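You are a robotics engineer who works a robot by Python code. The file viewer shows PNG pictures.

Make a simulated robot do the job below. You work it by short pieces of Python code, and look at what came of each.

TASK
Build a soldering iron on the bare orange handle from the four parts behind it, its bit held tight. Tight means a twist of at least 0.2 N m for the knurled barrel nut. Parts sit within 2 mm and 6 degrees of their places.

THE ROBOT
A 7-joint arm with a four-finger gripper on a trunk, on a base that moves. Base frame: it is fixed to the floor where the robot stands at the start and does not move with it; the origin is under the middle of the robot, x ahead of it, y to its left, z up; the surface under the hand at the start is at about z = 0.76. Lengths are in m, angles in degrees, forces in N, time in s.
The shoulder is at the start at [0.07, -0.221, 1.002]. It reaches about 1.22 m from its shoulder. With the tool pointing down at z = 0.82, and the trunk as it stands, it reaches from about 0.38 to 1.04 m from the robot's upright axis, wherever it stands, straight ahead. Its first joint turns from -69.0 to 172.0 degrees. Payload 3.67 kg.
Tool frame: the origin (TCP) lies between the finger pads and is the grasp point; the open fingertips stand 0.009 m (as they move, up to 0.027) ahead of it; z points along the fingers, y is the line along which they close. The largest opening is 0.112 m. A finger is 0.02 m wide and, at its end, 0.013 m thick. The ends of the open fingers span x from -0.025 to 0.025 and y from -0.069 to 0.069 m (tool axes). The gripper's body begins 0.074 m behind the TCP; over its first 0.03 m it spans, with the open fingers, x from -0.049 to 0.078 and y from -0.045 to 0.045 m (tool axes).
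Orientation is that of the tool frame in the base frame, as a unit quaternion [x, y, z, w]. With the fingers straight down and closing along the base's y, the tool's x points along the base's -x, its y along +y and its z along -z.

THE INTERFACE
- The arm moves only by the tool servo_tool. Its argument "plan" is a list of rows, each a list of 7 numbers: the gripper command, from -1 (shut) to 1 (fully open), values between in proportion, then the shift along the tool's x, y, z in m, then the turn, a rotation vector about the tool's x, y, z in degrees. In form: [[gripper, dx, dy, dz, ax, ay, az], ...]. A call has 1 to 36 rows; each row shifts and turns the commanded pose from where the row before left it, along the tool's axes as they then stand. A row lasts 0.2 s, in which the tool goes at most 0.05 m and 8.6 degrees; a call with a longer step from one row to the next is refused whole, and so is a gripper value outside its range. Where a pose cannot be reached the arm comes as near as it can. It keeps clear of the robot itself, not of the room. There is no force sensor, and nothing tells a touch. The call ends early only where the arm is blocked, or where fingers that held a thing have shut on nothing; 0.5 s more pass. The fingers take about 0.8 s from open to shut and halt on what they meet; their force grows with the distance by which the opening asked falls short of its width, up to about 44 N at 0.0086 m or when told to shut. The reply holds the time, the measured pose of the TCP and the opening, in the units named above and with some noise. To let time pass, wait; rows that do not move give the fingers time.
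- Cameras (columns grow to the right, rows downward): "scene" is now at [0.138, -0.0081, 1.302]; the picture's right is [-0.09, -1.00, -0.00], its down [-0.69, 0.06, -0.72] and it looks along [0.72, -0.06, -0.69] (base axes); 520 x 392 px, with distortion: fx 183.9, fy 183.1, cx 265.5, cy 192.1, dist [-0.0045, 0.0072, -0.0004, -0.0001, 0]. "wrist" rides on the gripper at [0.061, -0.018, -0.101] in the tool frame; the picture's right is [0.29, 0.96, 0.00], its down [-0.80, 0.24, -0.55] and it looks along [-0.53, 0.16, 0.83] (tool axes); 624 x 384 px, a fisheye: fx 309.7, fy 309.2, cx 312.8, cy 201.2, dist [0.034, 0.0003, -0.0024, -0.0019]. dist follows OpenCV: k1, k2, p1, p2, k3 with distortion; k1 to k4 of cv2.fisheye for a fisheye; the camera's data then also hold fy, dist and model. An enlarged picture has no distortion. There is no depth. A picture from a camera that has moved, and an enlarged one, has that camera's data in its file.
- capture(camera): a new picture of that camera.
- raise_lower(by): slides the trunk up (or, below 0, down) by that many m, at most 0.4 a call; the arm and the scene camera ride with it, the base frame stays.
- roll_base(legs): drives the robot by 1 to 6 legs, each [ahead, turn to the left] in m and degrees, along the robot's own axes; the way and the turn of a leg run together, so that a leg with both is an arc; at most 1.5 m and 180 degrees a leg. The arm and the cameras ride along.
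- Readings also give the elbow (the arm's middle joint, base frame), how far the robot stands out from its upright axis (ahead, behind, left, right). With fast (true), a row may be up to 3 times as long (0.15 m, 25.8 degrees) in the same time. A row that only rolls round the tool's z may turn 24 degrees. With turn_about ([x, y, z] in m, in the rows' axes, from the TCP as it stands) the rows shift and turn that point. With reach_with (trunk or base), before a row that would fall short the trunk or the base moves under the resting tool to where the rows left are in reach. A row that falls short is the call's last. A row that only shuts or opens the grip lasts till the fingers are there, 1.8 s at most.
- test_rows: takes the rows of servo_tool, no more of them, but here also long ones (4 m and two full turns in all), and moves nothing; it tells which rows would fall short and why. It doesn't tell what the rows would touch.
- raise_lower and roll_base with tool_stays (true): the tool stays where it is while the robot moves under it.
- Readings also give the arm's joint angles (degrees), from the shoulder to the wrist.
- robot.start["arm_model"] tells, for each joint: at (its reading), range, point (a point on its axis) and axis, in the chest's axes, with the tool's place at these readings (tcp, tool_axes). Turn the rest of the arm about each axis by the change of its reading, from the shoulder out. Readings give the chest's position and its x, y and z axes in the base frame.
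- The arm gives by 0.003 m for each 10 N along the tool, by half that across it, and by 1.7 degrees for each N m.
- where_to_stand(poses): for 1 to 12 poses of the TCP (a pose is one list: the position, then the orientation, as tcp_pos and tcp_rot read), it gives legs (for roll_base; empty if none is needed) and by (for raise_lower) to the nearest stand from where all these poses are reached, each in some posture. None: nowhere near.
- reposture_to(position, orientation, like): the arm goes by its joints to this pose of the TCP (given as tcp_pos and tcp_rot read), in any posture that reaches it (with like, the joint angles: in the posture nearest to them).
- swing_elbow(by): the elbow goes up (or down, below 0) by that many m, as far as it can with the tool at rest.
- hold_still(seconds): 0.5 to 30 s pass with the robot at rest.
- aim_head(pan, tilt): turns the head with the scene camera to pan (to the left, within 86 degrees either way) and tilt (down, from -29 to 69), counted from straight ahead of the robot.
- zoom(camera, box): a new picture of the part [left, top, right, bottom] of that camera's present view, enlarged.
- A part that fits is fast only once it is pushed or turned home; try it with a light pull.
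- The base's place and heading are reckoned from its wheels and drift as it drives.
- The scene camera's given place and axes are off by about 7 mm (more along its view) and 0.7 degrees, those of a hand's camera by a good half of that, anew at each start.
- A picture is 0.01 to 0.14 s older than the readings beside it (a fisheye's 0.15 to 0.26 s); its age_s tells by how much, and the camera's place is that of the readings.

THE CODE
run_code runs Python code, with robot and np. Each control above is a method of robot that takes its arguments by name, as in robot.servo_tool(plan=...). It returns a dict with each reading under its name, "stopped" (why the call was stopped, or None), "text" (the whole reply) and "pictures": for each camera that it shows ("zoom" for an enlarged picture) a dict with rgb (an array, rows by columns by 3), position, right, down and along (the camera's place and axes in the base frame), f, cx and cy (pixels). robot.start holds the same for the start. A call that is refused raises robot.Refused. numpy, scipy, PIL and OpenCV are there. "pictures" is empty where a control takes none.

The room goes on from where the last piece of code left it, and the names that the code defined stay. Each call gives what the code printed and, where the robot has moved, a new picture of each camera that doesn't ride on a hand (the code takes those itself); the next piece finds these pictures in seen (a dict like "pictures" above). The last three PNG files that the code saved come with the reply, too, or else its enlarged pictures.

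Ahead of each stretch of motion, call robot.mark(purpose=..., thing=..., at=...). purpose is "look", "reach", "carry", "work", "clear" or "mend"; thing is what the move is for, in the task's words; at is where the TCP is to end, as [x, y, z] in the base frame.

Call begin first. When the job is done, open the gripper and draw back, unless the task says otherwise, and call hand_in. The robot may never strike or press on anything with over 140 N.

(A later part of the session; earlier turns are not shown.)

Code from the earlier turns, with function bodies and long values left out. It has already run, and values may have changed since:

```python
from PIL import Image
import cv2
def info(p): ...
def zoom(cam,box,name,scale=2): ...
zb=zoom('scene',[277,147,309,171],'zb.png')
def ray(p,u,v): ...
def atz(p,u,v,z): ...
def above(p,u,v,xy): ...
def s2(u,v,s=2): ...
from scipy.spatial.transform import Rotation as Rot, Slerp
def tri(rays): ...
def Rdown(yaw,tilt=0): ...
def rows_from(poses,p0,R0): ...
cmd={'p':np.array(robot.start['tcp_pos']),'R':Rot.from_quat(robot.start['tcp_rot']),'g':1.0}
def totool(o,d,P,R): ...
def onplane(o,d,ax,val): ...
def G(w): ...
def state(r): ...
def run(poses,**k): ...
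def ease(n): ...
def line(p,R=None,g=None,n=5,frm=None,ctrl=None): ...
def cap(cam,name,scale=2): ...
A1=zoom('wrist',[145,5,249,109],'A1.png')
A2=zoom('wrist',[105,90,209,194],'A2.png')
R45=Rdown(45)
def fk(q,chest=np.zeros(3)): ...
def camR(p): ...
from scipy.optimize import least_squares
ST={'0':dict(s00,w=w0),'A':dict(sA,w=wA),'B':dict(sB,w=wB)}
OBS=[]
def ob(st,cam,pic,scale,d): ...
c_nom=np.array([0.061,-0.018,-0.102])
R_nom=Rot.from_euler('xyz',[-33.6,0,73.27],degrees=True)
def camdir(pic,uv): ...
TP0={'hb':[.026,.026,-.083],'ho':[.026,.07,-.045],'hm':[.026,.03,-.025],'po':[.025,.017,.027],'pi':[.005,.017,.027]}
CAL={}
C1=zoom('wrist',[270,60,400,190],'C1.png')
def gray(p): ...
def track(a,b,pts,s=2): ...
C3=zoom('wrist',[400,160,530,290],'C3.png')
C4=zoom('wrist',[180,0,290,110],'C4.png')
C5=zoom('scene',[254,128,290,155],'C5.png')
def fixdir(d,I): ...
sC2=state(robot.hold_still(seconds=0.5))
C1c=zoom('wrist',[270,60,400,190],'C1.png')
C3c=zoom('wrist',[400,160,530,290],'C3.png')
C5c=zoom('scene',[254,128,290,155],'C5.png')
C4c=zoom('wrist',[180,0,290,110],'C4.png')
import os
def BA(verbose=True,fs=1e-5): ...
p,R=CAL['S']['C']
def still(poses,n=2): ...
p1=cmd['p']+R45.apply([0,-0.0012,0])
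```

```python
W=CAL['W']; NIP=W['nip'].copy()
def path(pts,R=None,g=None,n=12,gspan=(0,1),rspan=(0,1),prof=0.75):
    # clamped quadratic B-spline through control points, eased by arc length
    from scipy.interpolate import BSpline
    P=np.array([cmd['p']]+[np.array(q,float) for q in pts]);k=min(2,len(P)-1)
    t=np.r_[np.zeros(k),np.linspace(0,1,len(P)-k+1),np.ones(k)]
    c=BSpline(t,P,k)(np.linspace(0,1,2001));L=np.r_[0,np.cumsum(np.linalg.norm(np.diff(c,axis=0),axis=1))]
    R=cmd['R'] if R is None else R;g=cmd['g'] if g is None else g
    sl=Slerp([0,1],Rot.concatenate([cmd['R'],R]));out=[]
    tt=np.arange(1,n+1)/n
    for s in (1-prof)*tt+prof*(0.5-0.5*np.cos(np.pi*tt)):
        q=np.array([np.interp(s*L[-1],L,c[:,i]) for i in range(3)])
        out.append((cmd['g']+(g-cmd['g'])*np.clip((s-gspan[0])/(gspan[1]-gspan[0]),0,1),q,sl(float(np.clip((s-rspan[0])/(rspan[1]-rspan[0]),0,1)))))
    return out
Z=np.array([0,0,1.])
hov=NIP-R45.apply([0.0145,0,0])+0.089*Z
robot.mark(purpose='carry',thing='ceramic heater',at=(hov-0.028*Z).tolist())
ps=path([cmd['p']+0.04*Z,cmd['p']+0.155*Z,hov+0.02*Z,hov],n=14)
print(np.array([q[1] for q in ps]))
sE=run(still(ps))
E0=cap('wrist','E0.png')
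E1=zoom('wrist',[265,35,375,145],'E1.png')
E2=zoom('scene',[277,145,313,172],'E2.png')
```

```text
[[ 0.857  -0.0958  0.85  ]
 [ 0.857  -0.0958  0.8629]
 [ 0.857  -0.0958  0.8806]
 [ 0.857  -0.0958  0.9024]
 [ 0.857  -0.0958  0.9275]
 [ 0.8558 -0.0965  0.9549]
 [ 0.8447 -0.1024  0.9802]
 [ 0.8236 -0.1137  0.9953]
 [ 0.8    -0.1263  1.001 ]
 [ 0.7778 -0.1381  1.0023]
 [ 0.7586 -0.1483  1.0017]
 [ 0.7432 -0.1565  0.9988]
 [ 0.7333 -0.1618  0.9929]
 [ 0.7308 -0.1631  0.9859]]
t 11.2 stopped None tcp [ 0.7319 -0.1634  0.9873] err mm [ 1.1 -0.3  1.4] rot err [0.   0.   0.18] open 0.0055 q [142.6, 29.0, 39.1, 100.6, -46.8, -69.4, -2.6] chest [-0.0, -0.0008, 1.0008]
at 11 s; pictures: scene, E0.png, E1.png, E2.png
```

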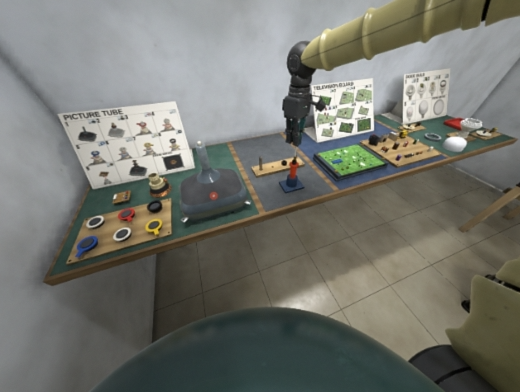

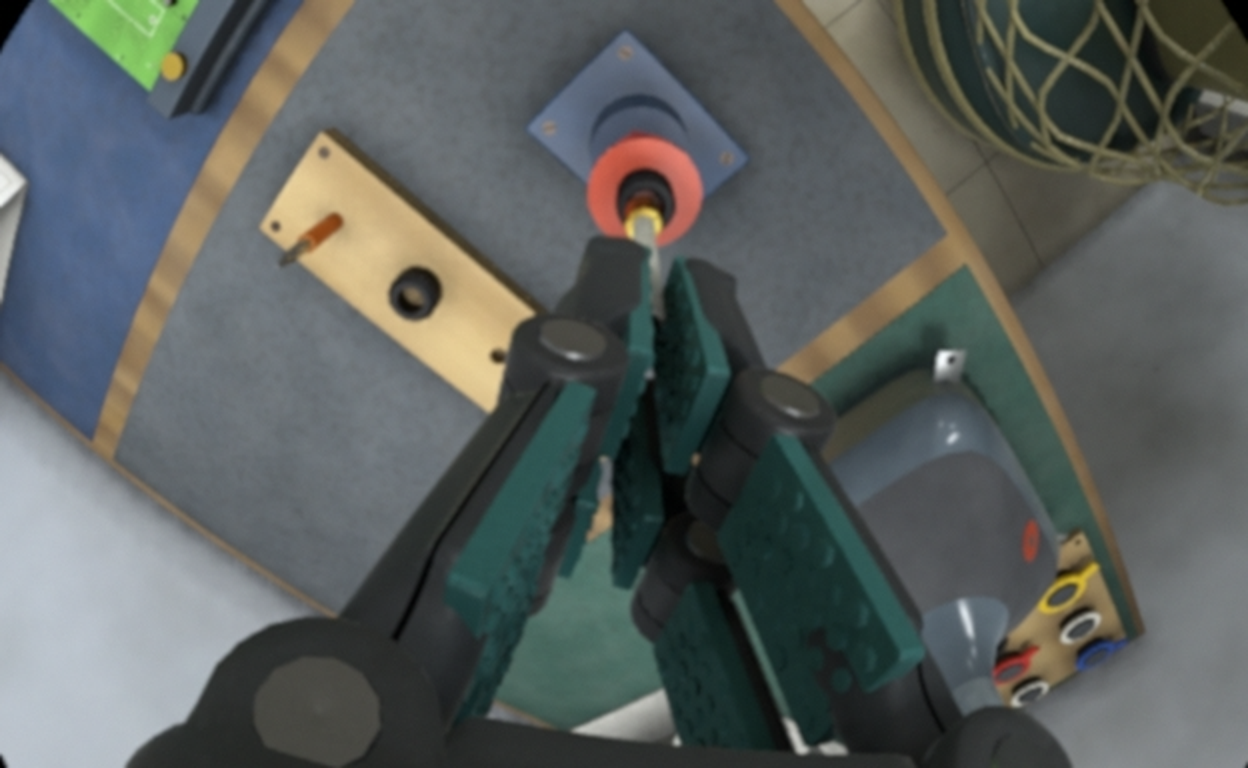

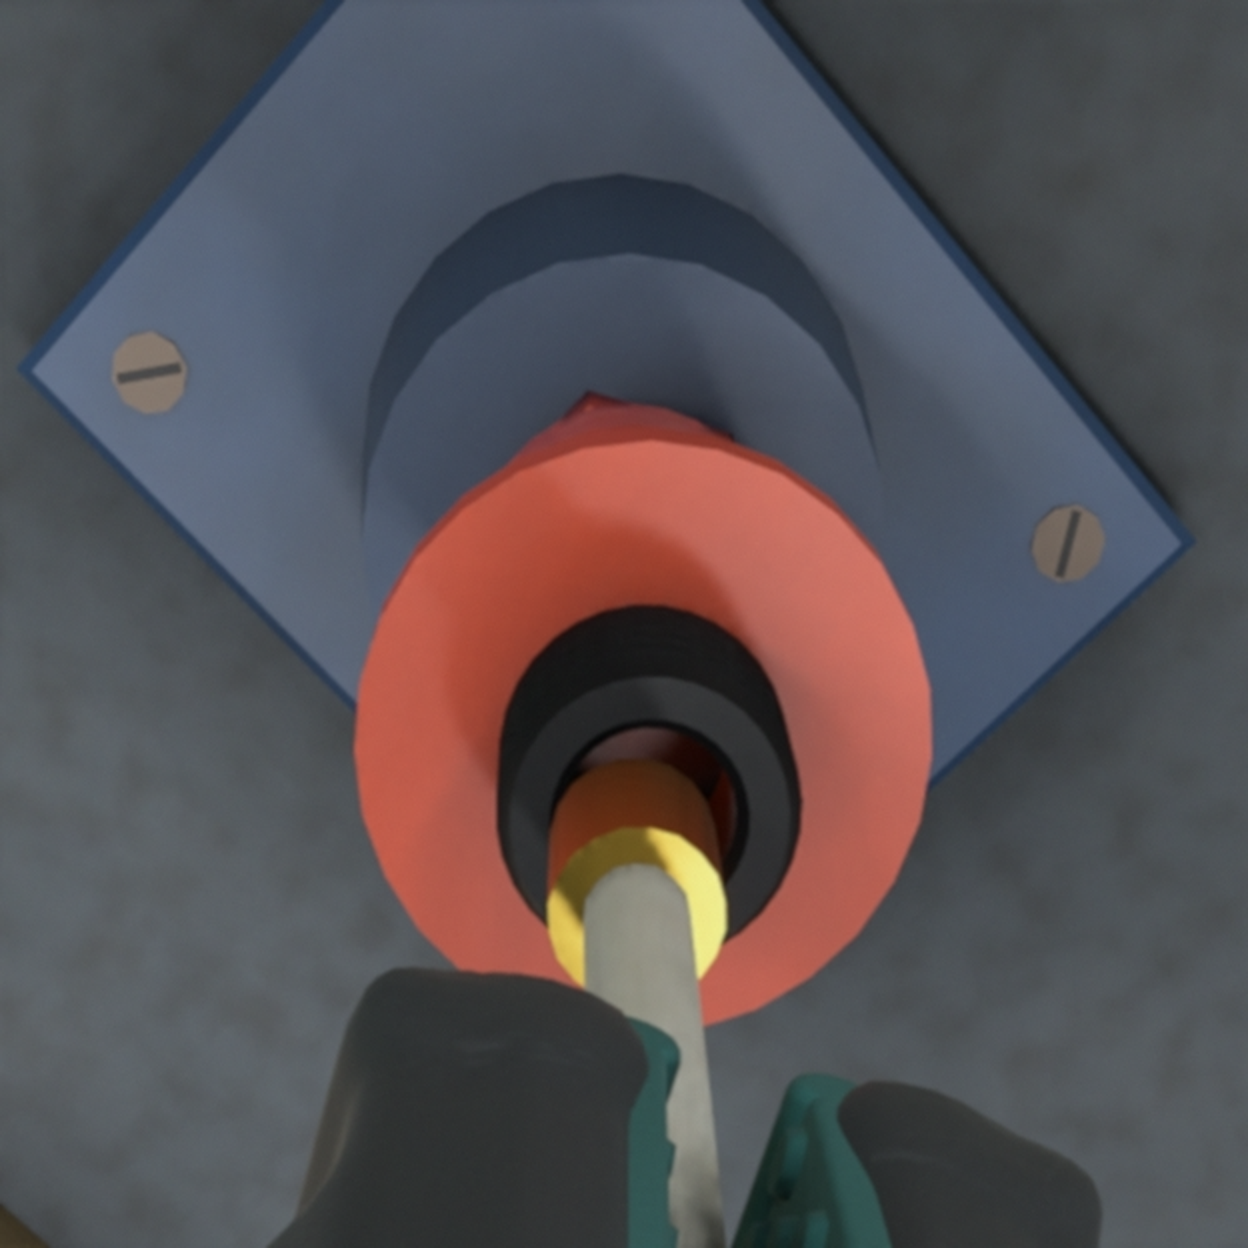

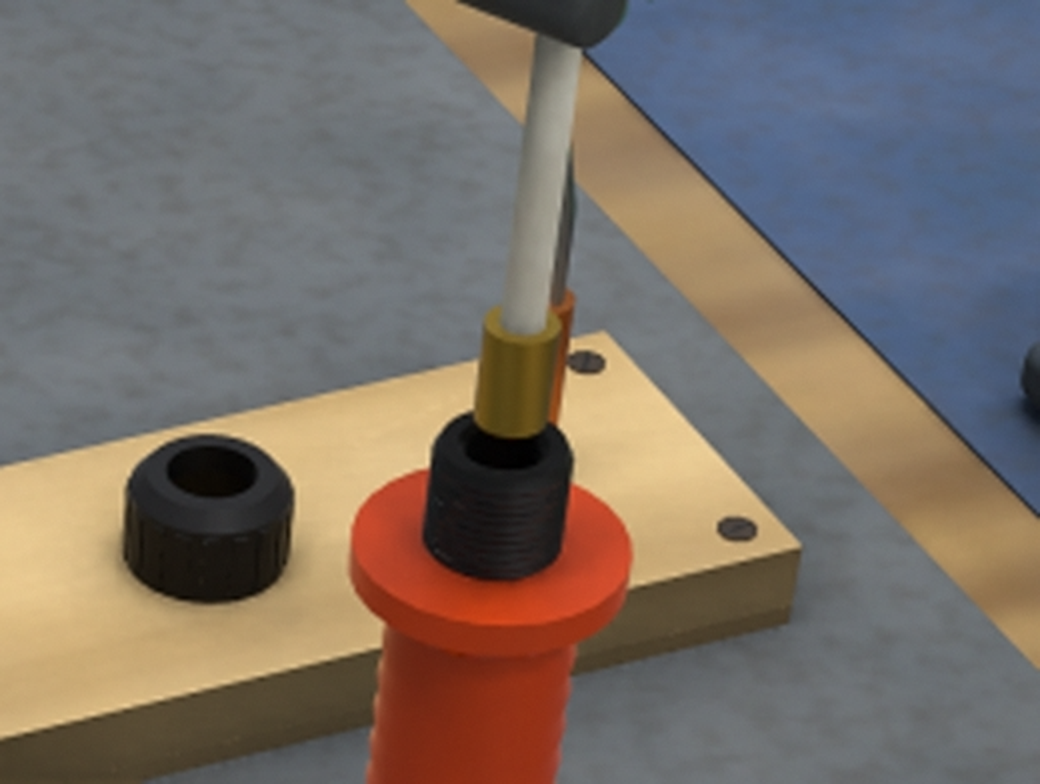

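```python
E3=zoom('wrist',[120,55,230,165],'E3.png')
E4=zoom('wrist',[265,0,375,110],'E4.png')
E5=zoom('scene',[272,108,328,150],'E5.png')
```

```text
at 11 s; pictures: E3.png, E4.png, E5.png
```

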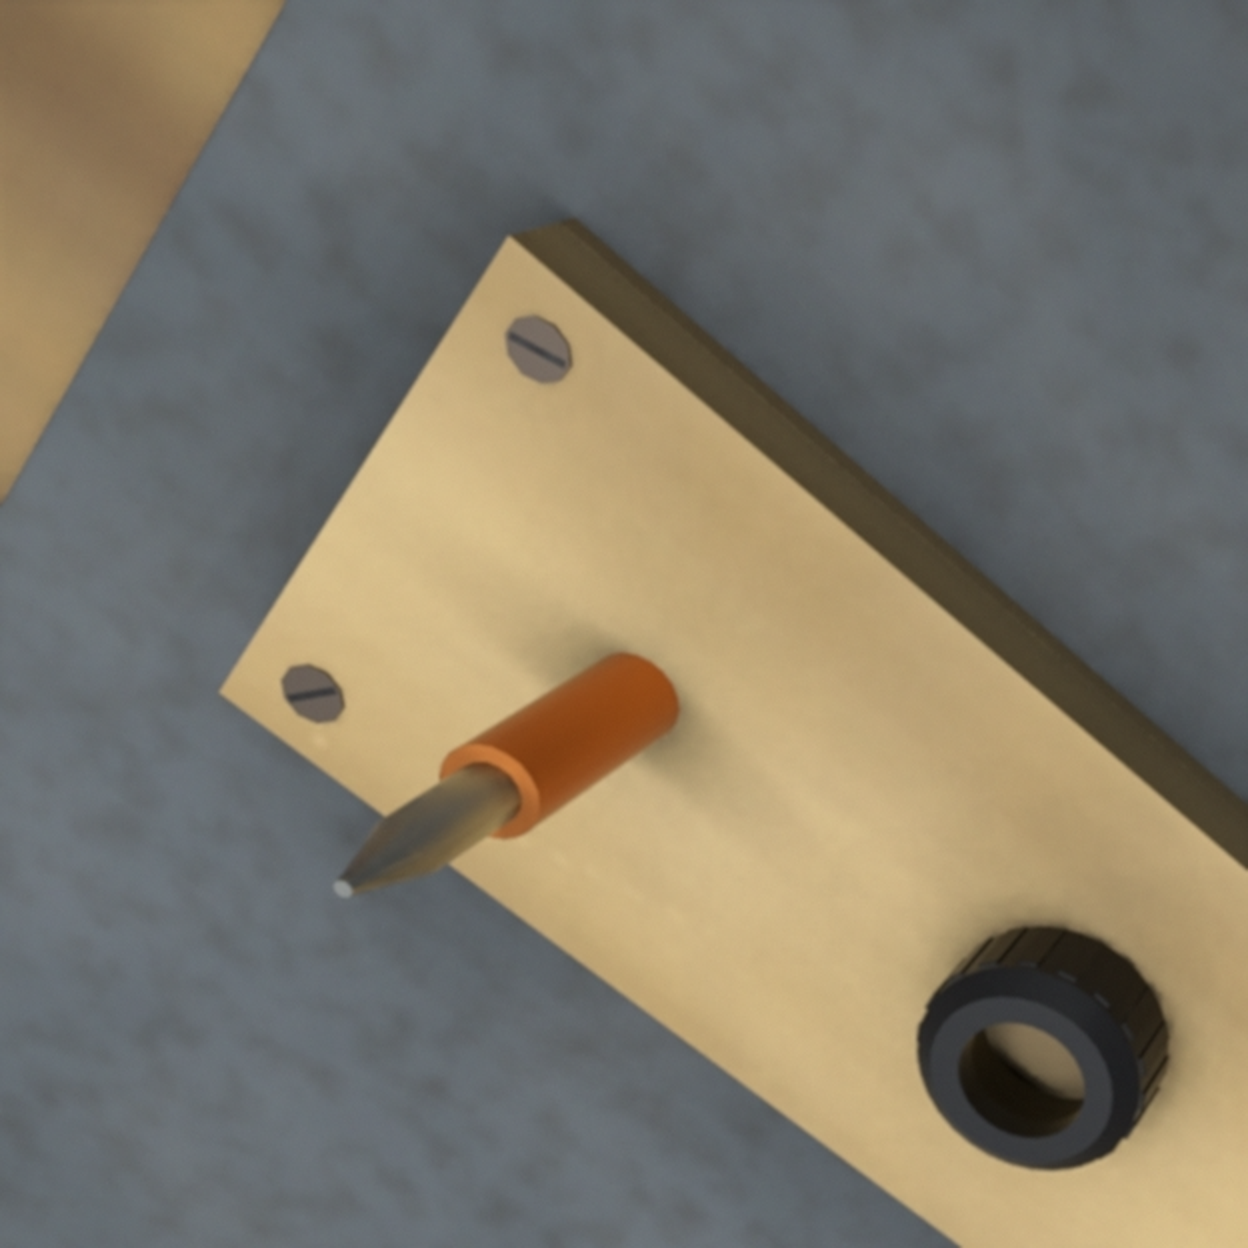

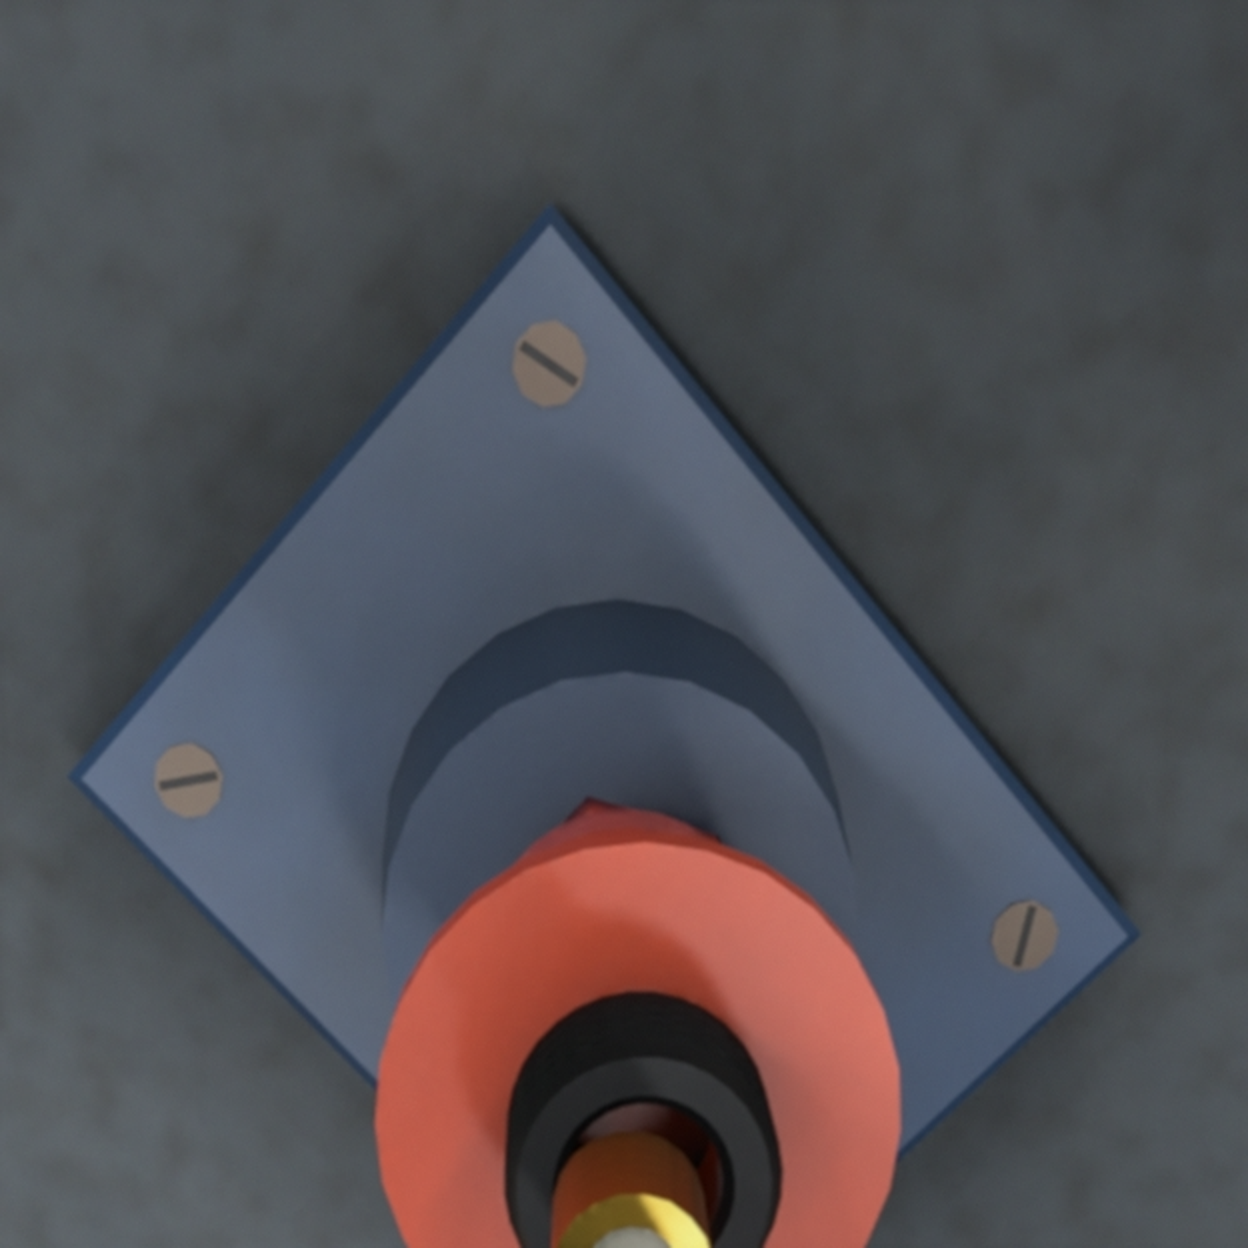

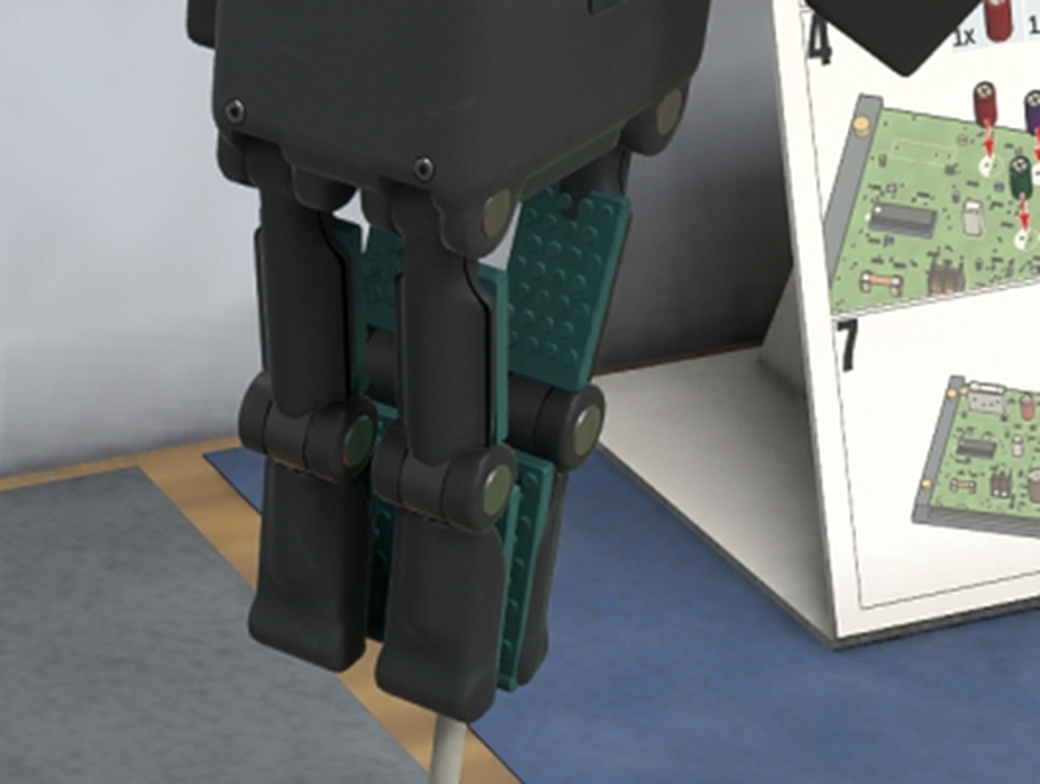

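```python
ST['E']=dict(sE,w=E1)
# drop finger points from the unsettled wrist pictures
OBS[:]=[o for o in OBS if not (o[0]=='Aw' and not isinstance(o[4],str) and o[4][0]!='hb') and not (not isinstance(o[4],str) and o[4][0] in('pi','po')) and not (o[1]=='s' and o[4]=='cFL')]
ob('E','w',E3,2,{'bFR':(538.5,349),'bBR':(313,693),'cFR':(509,235),'tip':(343,888),'nut':(1022,1080),'bsh':(491,791)})
ob('A','w',A2,2,{}); OBS.append(('Aw','w',A2,s2(408,770),'bsh'))
ob('0','s',zb,2,{'bBR':(653,348),'bsh':(608,279)})
ob('E','w',E4,2,{'sFR':(549,363.5),'sFL':(1024.5,935.5)})
ob('E','w',E1,2,{'nip':(649,821),'sFL':(1068,543),'plugE':(637.5,914)})
ob('E','s',E2,2,{'nip':(502,450),'bFR':(736,528),'bBR':(586,362),'nut':(211,471),'plugE':(523,325)})
ob('E','s',E5,2,{('hb',1,1):(496,214),('hb',1,-1):(669,112),('hm3',1,1):(496,490),('hm3',1,-1):(587,430)})
ob('E','w',E0,2,{('hm3',1,1):(791,394),('hm3',1,-1):(573,338)})
TP0['hm3']=[.026,.017,-.028]
BA()
def wpose(st): 
    p,R=CAL['S'][st] if isinstance(st,str) else st
    return p+R.apply(CAL['c']),R*CAL['Rc']
def spose(pic): return pic['position']+CAL['ds'],camR(pic)*CAL['Rs']
def proj(pic,pose,X):
    v=pose[1].inv().apply(np.atleast_2d(X)-pose[0]); return np.c_[pic['cx']+pic['f']*v[:,0]/v[:,2],pic['cy']+pic['f']*v[:,1]/v[:,2]]
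def cray(pic,pose,uv,s=2): return pose[0],pose[1].apply(camdir(pic,s2(*uv,s)))
def circ(c,r,n=72):
    a=np.linspace(0,2*np.pi,n);return np.array(c)+r*np.c_[np.cos(a),np.sin(a),0*a]
def overlay(pic,pose,circles,name,s=2):
    im=np.array(Image.fromarray(pic['rgb']).resize((pic['rgb'].shape[1]*s,pic['rgb'].shape[0]*s),Image.LANCZOS))
    for c,r in circles:
        for u in proj(pic,pose,circ(c,r,48)):
            u=(u+.5)*s-.5; cv2.circle(im,(int(round(u[0]*16)),int(round(u[1]*16))),20,(0,255,0),-1,cv2.LINE_AA,4)
    Image.fromarray(im).save(name)
W=CAL['W'];p,R=CAL['S']['E']
print('plug - nip',W['plugE']-W['nip'],'plug in tool',R.inv().apply(W['plugE']-p))
cs=[(W['nip'],0.009),(W['nip'],0.0055),(W['plugE'],0.005),(W['plugE']-0.014*Z,0.005),(W['nip']-0.016*Z,0.02)]
overlay(E1,wpose('E'),cs,'o1.png');overlay(E2,spose(E2),cs+[(W['plugE']+0.035*Z,0.003)],'o2.png')
```

```text
res 0 s bFL [-0.03  0.43  0.04]
  res 0 s bBL [-0.2   0.5   0.05]
  res 0 s hplug [0.07 0.45 0.06]
  res 0 s nip [ 0.41 -0.14 -0.09]
  res 0 s sBL [ 0.33  0.43 -0.01]
  res 0 s sFL [ 0.71  0.43 -0.08]
  res 0 s sFR [ 0.74  0.08 -0.14]
  res B s bFL [-0.21  0.43  0.03]
  res B s bBL [-0.27  0.49  0.05]
  res B s cBL [-0.77  0.34 -0.01]
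  res Aw w sFL [ 0.41 -0.11  0.05]
  res Aw w nip [ 0.62 -0.15  0.27]
  res Aw w bBL [-0.49  0.13 -0.05]
  res Aw w cBL [-0.49 -0.   -0.05]
  res 0 s ('hb', 1, 1) [ 1.56 -1.41  0.06]
  res 0 s ('hb', 1, -1) [ 1.08 -1.11 -0.24]
  res 0 s ('ho', 1, 1) [ 0.19 -1.35 -0.51]
  res 0 s ('ho', 1, -1) [ 2.58 -1.08  0.1 ]
  res 0 w ('ho', 1, -1) [ 0.08 -0.49 -0.02]
  res A s ('hb', 1, 1) [ 0.63 -0.88 -0.41]
  res A s ('hb', 1, -1) [ 0.14 -0.83 -0.45]
  res A s ('hm', 1, -1) [0.52 0.38 0.14]
  res B s ('hb', 1, 1) [-0.03 -0.43 -0.15]
  res B s ('hb', 1, -1) [-0.49  0.04  0.05]
  res B s ('hm', 1, 1) [-0.61  0.11  0.05]
  res B s ('hm', 1, -1) [-0.76  0.18  0.11]
  res Aw w ('hb', 1, -1) [ 1.02 -0.37  0.78]
  res Bw w ('hm', 1, 1) [-0.28 -0.69  0.13]
  res Cw w ('po2', 1, -1) [0.47 0.01 0.01]
  res C s ('hb', 1, 1) [0.48 0.86 0.22]
  res C s ('hm2', 1, 1) [ 0.46 -0.34 -0.09]
  res C s bBL [-0.22  0.39  0.04]
  res Cw w ear [ 0.36  0.35 -0.32]
  res Cw w nut [-0.39 -0.08 -0.16]
  res C s ('hb', 1, 1) [0.6  0.86 0.22]
  res C s ('hb', 1, -1) [0.15 1.11 0.32]
  res C s ('hm2', 1, 1) [ 0.13 -0.61 -0.13]
  res E w bsh [0.04 1.33 0.4 ]
  res Aw w bsh [-0.21  0.83  0.  ]
  res 0 s bBR [ 0.12 -2.25 -0.45]
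  res 0 s bsh [-1.15 -1.89 -0.19]
  res E w plugE [1.27 1.17 0.3 ]
  res E s nip [ 0.55 -0.44 -0.16]
  res E s bBR [ 0.04 -2.14 -0.41]
  res E s plugE [-0.32 -2.31 -0.41]
  res E s ('hb', 1, 1) [ 0.6  -0.77 -0.41]
  res E s ('hm3', 1, -1) [ 0.09 -0.49 -0.18]
  res E w ('hm3', 1, 1) [ 0.38  0.1  -0.1 ]
cost 451.14267948747533 cam [ 0.0631 -0.02   -0.0998] [0.0013 0.0002 0.0029] [ 0.0275 -0.0796  0.0232] scene [-0.0011 -0.0001 -0.0003] [0.0022 0.001  0.003 ] [-0.0892 -0.0317 -0.0014]
0 [0.5262 0.1101 1.1396] vs cmd [-0.4 -0.6 -0.3] [-0.0381 -0.0131 -0.0255] vs read [-0.4 -0.6 -0.3] vs cam [ 0.3 -1.9 -1.4] vs fk [ 0.1 -0.5 -0.3]
A [ 0.6799 -0.0401  1.0707] vs cmd [-0.1 -0.1  0.7] [ 0.0102 -0.1171  0.0448] vs read [-0.1  0.4 -0.2] vs cam [ 0.3  0.5 -1.3] vs fk [-0.1  0.2  0.3]
B [ 0.8703 -0.096   0.893 ] vs cmd [ 1.3 -0.   1. ] [-0.0449  0.1057 -0.0754] vs read [-0.1 -0.6  0. ] vs cam [ 0.3 -0.6  1.2] vs fk [ 0.9  0.7 -0. ]
C [ 0.8557 -0.0949  0.843 ] vs cmd [-0.5  0.1  0.7] [-0.0548  0.1011 -0.0794] vs read [ 0.6  0.5 -1.5] vs cam [-0.4  0.6  0.2] vs fk [-0.3  0.8  0.2]
Aw [ 0.6801 -0.0404  1.0703] vs cmd [ 0.1 -0.4  0.3] [ 0.0189 -0.1182  0.0172] vs read [ 0.1  0.1 -0.6] vs cam [ 0.4  0.2 -1.6] vs fk [ 0.  -0.2 -0.1]
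Bw [ 0.8696 -0.0968  0.8921] vs cmd [ 0.6 -0.8  0.1] [-0.0557  0.1066 -0.0757] vs read [-0.8 -1.4 -0.9] vs cam [-0.4 -1.3  0.3] vs fk [ 0.2 -0.  -1. ]
Cw [ 0.8556 -0.0946  0.8455] vs cmd [-0.6  0.4  3.2] [-0.0788  0.2164 -0.0743] vs read [0.3 0.6 1.4] vs cam [-0.5  0.7  3.1] vs fk [-0.5  0.2  2.9]
E [ 0.7318 -0.1636  0.9866] vs cmd [ 1.  -0.5  0.7] [-0.0102 -0.0048  0.1717] vs read [-0.1 -0.2 -0.7] vs cam [ 0.3 -0.6 -0.9] vs fk [ 0.3  1.3 -0.1]
bBL [ 0.8482 -0.0148  0.7806]
bBR [ 0.9096 -0.2385  0.786 ]
bFL [ 0.7965 -0.0298  0.7806]
bFR [ 0.8618 -0.2543  0.7806]
bsh [ 0.8791 -0.2195  0.8191]
cBL [ 0.8542 -0.0046  0.7796]
cFL [ 0.7864 -0.0239  0.7798]
cFR [ 0.857  -0.2646  0.7791]
ear [0.7916 0.0625 0.7965]
hplug [ 0.8466 -0.1061  0.7836]
htop [ 0.8468 -0.1056  0.8456]
nip [ 0.7209 -0.1732  0.8972]
nut [ 0.862  -0.1635  0.7973]
plugE [ 0.721  -0.1728  0.9189]
sBL [ 0.7358 -0.1316  0.7763]
sFL [ 0.6855 -0.146   0.7763]
sFR [ 0.7057 -0.2153  0.7763]
slv [ 0.8296 -0.0482  0.8509]
tip [ 0.8811 -0.221   0.8452]
hb [ 0.0259  0.0276 -0.0822]
hm [ 0.0259  0.0305 -0.0259]
hm2 [ 0.026   0.023  -0.0282]
hm3 [ 0.0255  0.016  -0.0278]
ho [ 0.0258  0.0699 -0.0451]
po2 [0.0248 0.0101 0.0201]
plug - nip [0.0001 0.0004 0.0217] plug in tool [0.0141 0.0012 0.0678]
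at 11 s; pictures: o1.png, o2.png
```

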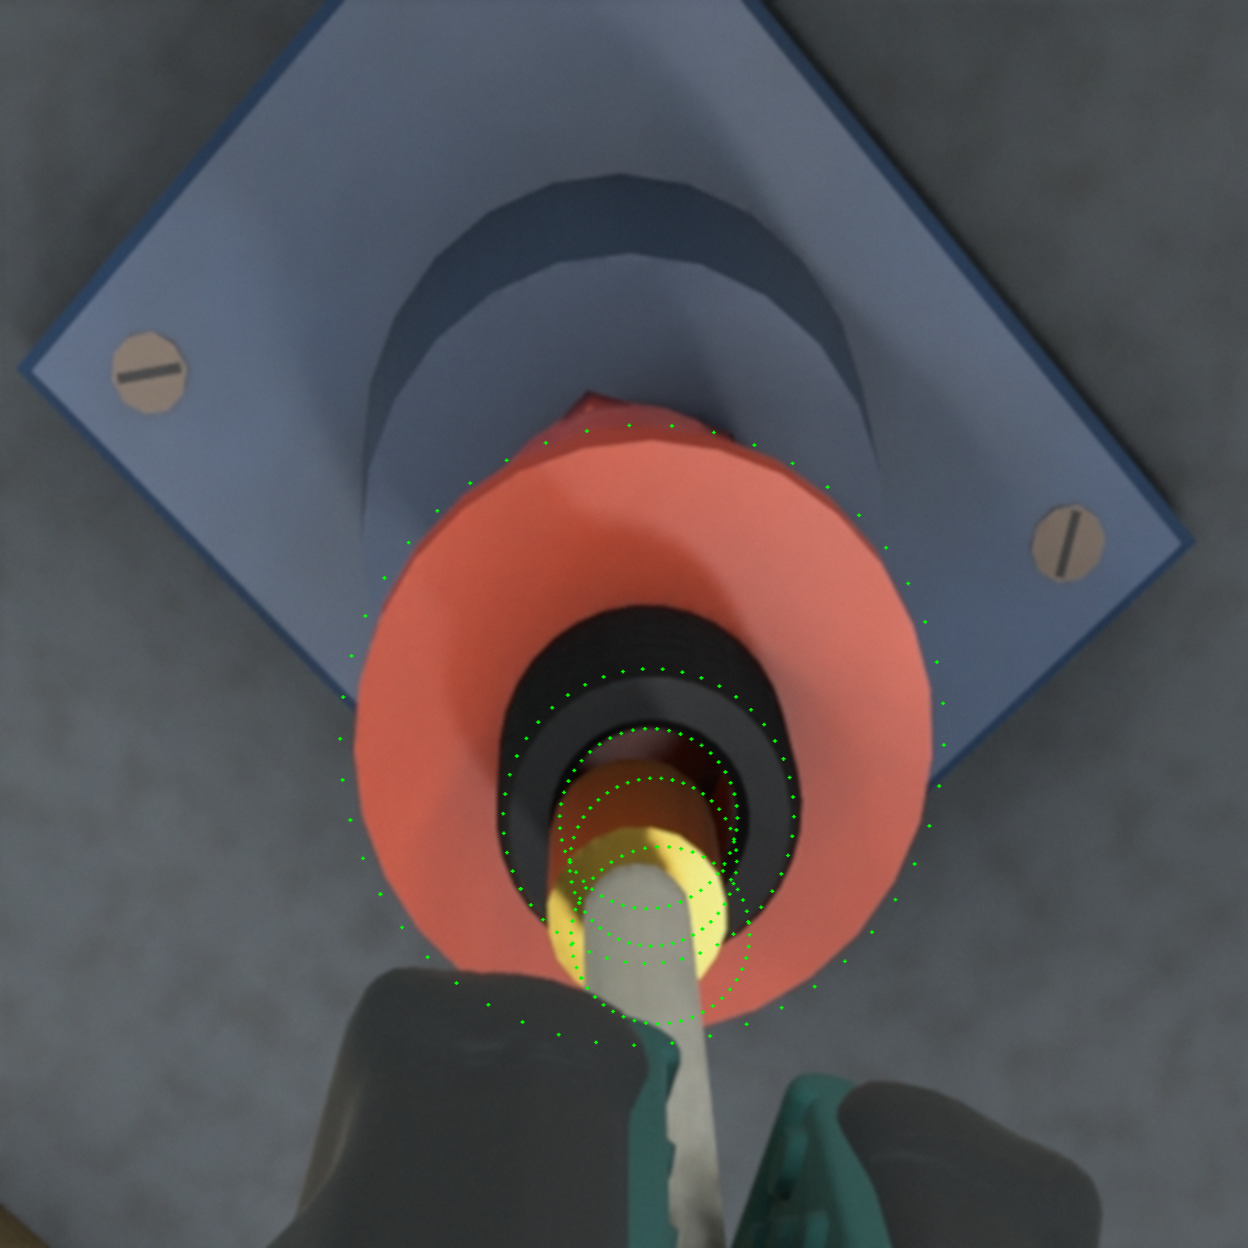

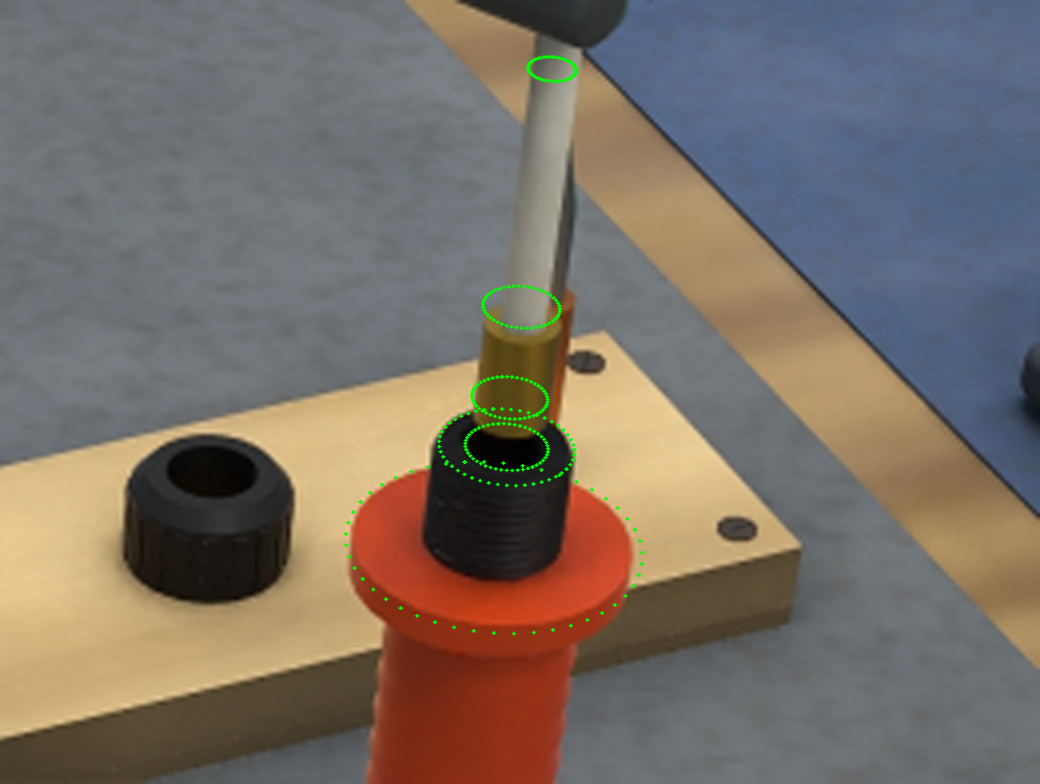

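```python
_ls=least_squares
import scipy.optimize as so
def least_squares(f,x0,**k): return so.least_squares(f,x0,method='lm')
BA()
W=CAL['W'];p,R=CAL['S']['E']
print('plug - nip',W['plugE']-W['nip'],'plug in tool',R.inv().apply(W['plugE']-p))
cs=[(W['nip'],0.009),(W['nip'],0.0055),(W['plugE'],0.005),(W['plugE']-0.014*Z,0.005),(W['nip']-0.016*Z,0.019)]
overlay(E1,wpose('E'),cs,'o1.png');overlay(E2,spose(E2),cs+[(W['plugE']+0.035*Z,0.003)],'o2.png')
E6=zoom('wrist',[270,60,400,190],'E6.png')
```

```text
cost 51.15022918326661 cam [ 0.0642 -0.0193 -0.1008] [0.0011 0.0001 0.0027] [ 0.0128 -0.2596  0.1116] scene [-0.0028 -0.0019  0.005 ] [0.0018 0.0007 0.0027] [-0.2807 -0.1103 -0.0611]
0 [0.5262 0.111  1.1403] vs cmd [-0.4  0.3  0.4] [-0.0999 -0.0053  0.012 ] vs read [-0.4  0.3  0.4] vs cam [ 0.3 -0.6 -0.6] vs fk [0.1 0.4 0.4]
A [ 0.68   -0.0404  1.0711] vs cmd [ 0.  -0.4  1.1] [ 0.0006 -0.1796 -0.0341] vs read [0.  0.1 0.2] vs cam [ 0.2  0.5 -0.8] vs fk [-0.  -0.2  0.7]
B [ 0.87   -0.0964  0.8926] vs cmd [ 1.  -0.4  0.6] [-0.0955  0.131  -0.0305] vs read [-0.4 -1.  -0.4] vs cam [-0.1 -0.6  0.9] vs fk [ 0.6  0.4 -0.4]
C [ 0.8559 -0.0951  0.8435] vs cmd [-0.2 -0.1  1.2] [-0.1051  0.1727  0.0071] vs read [ 0.8  0.3 -1. ] vs cam [-0.1  0.7  0.8] vs fk [-0.1  0.6  0.8]
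Aw [ 0.6801 -0.0403  1.0701] vs cmd [ 0.1 -0.3  0.1] [ 0.0252 -0.2041 -0.0905] vs read [ 0.1  0.2 -0.8] vs cam [ 0.2  0.7 -1.8] vs fk [ 0.  -0.  -0.3]
Bw [ 0.8699 -0.0969  0.8928] vs cmd [ 0.9 -0.9  0.8] [-0.1594  0.2708 -0.0698] vs read [-0.5 -1.5 -0.2] vs cam [ 0.1 -1.   1.2] vs fk [ 0.5 -0.2 -0.3]
Cw [ 0.8559 -0.0953  0.847 ] vs cmd [-0.3 -0.4  4.7] [-0.0403  0.3028  0.0262] vs read [ 0.6 -0.1  2.9] vs cam [-0.1  0.1  4.6] vs fk [-0.2 -0.6  4.4]
E [ 0.7316 -0.1638  0.9869] vs cmd [ 0.8 -0.7  1. ] [ 0.0327 -0.0129  0.0745] vs read [-0.3 -0.4 -0.4] vs cam [-0.2 -0.5 -0.6] vs fk [0.  1.1 0.2]
bBL [ 0.8478 -0.0154  0.7819]
bBR [ 0.9127 -0.2406  0.7818]
bFL [ 0.7959 -0.0302  0.7819]
bFR [ 0.8608 -0.2554  0.7819]
bsh [ 0.8793 -0.2219  0.8174]
cBL [ 0.8538 -0.0053  0.7809]
cFL [ 0.7859 -0.0246  0.7815]
cFR [ 0.8555 -0.2655  0.7811]
ear [0.7914 0.0617 0.7981]
hplug [ 0.8459 -0.1068  0.785 ]
htop [ 0.8463 -0.1062  0.8471]
nip [ 0.7198 -0.1738  0.8989]
nut [ 0.8613 -0.1645  0.7986]
plugE [ 0.7207 -0.1745  0.9178]
sBL [ 0.7349 -0.132   0.7779]
sFL [ 0.6849 -0.1465  0.7779]
sFR [ 0.7047 -0.2157  0.7779]
slv [ 0.829  -0.0487  0.8524]
tip [ 0.8797 -0.222   0.847 ]
hb [ 0.0266  0.0281 -0.0842]
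hm [ 0.0271  0.0304 -0.0287]
hm2 [ 0.0267  0.0235 -0.0286]
hm3 [ 0.0268  0.0155 -0.0298]
ho [ 0.0269  0.069  -0.047 ]
po2 [0.0254 0.0103 0.0199]
plug - nip [ 0.0009 -0.0006  0.0188] plug in tool [0.0152 0.0001 0.0691]
at 11 s; pictures: o1.png, o2.png, E6.png
```

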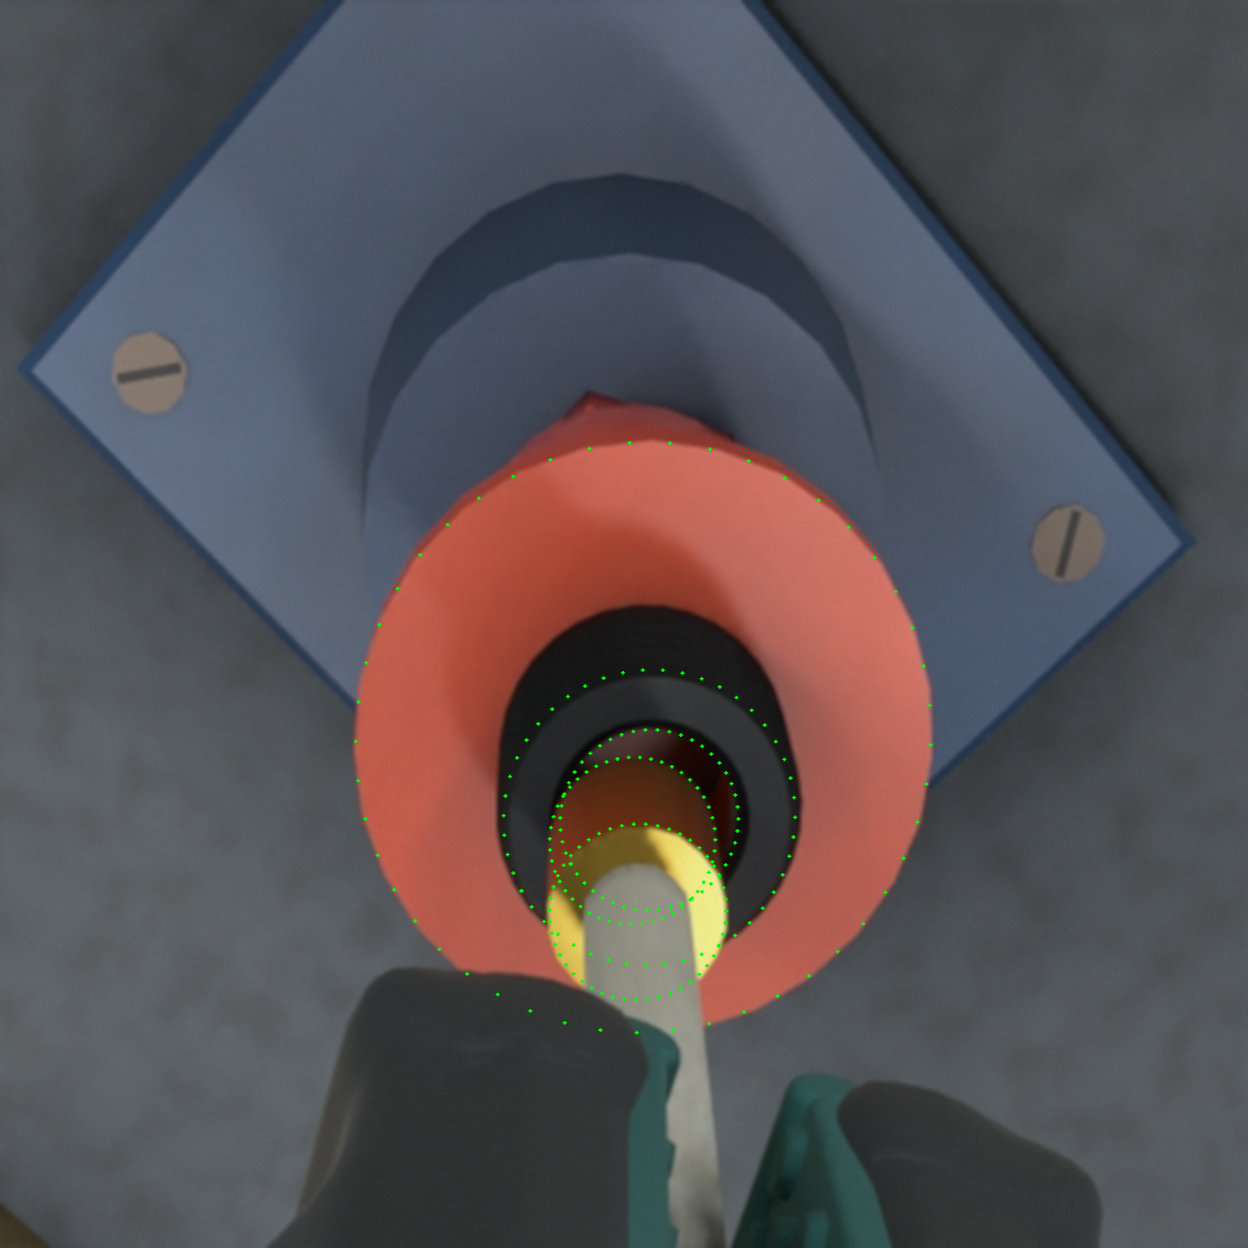

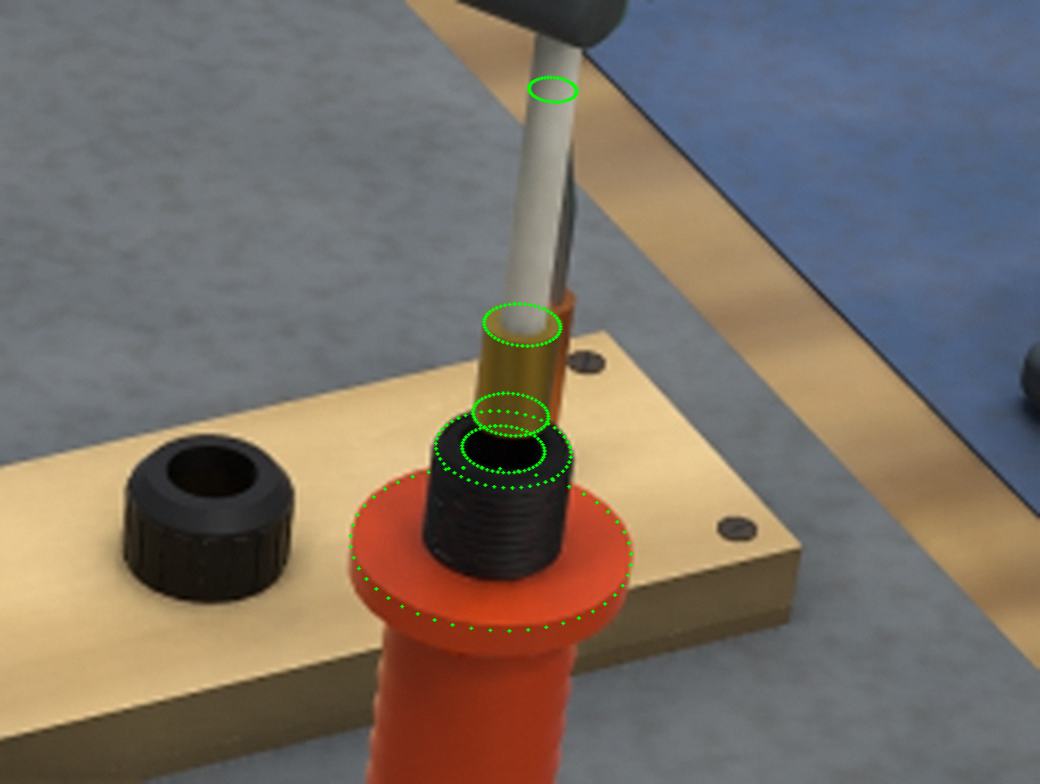

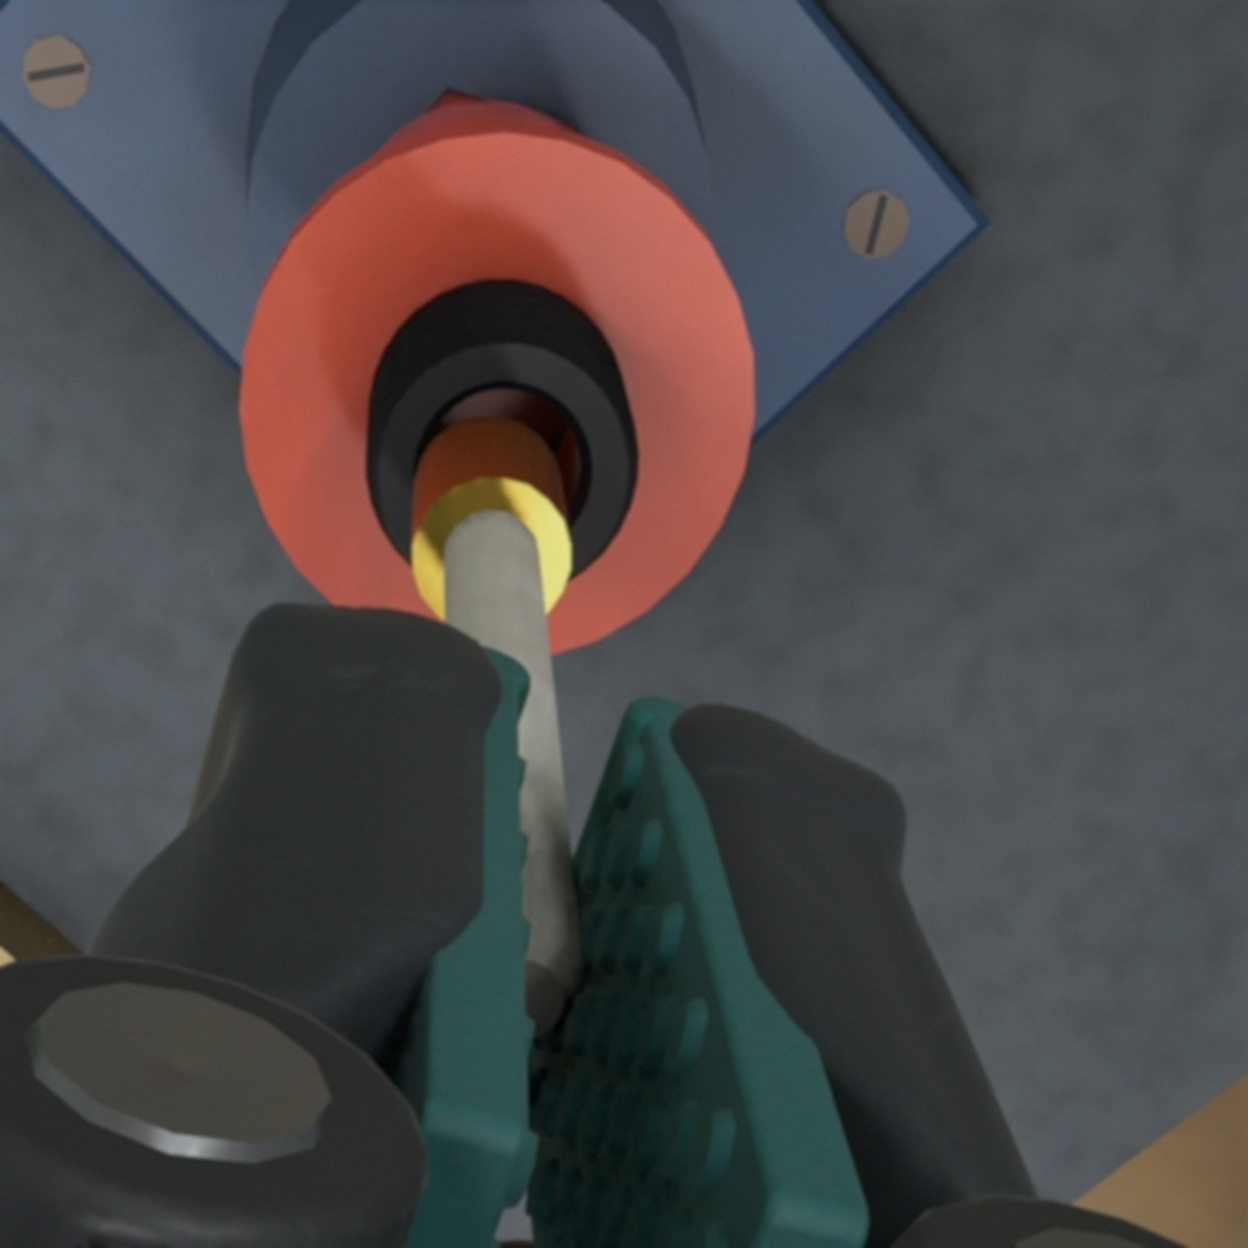

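```python
NIP=W['nip'].copy()
overlay(A1,wpose('Aw'),[(NIP,0.0055),(NIP-0.014*Z,0.0055),(NIP-0.018*Z,0.0055)],'o1.png')
d=(NIP-W['plugE'])*[1,1,0]
p0=cmd['p']+d
sF=run(still([(-1,p0-h*Z,R45) for h in (0.001,0.003,0.006,0.010,0.014,0.017)]))
F1=zoom('wrist',[270,60,400,190],'F1.png')
F2=zoom('scene',[277,145,313,172],'F2.png')
```

```text
t 12.9 stopped None tcp [ 0.7306 -0.1631  0.97  ] err mm [ 0.7 -0.6  1.1] rot err [0.   0.   0.03] open 0.0055 q [142.0, 28.8, 38.4, 101.6, -47.4, -67.6, -2.0] chest [0.0001, -0.0008, 1.0008]
at 13 s; pictures: scene, o1.png, F1.png, F2.png
```

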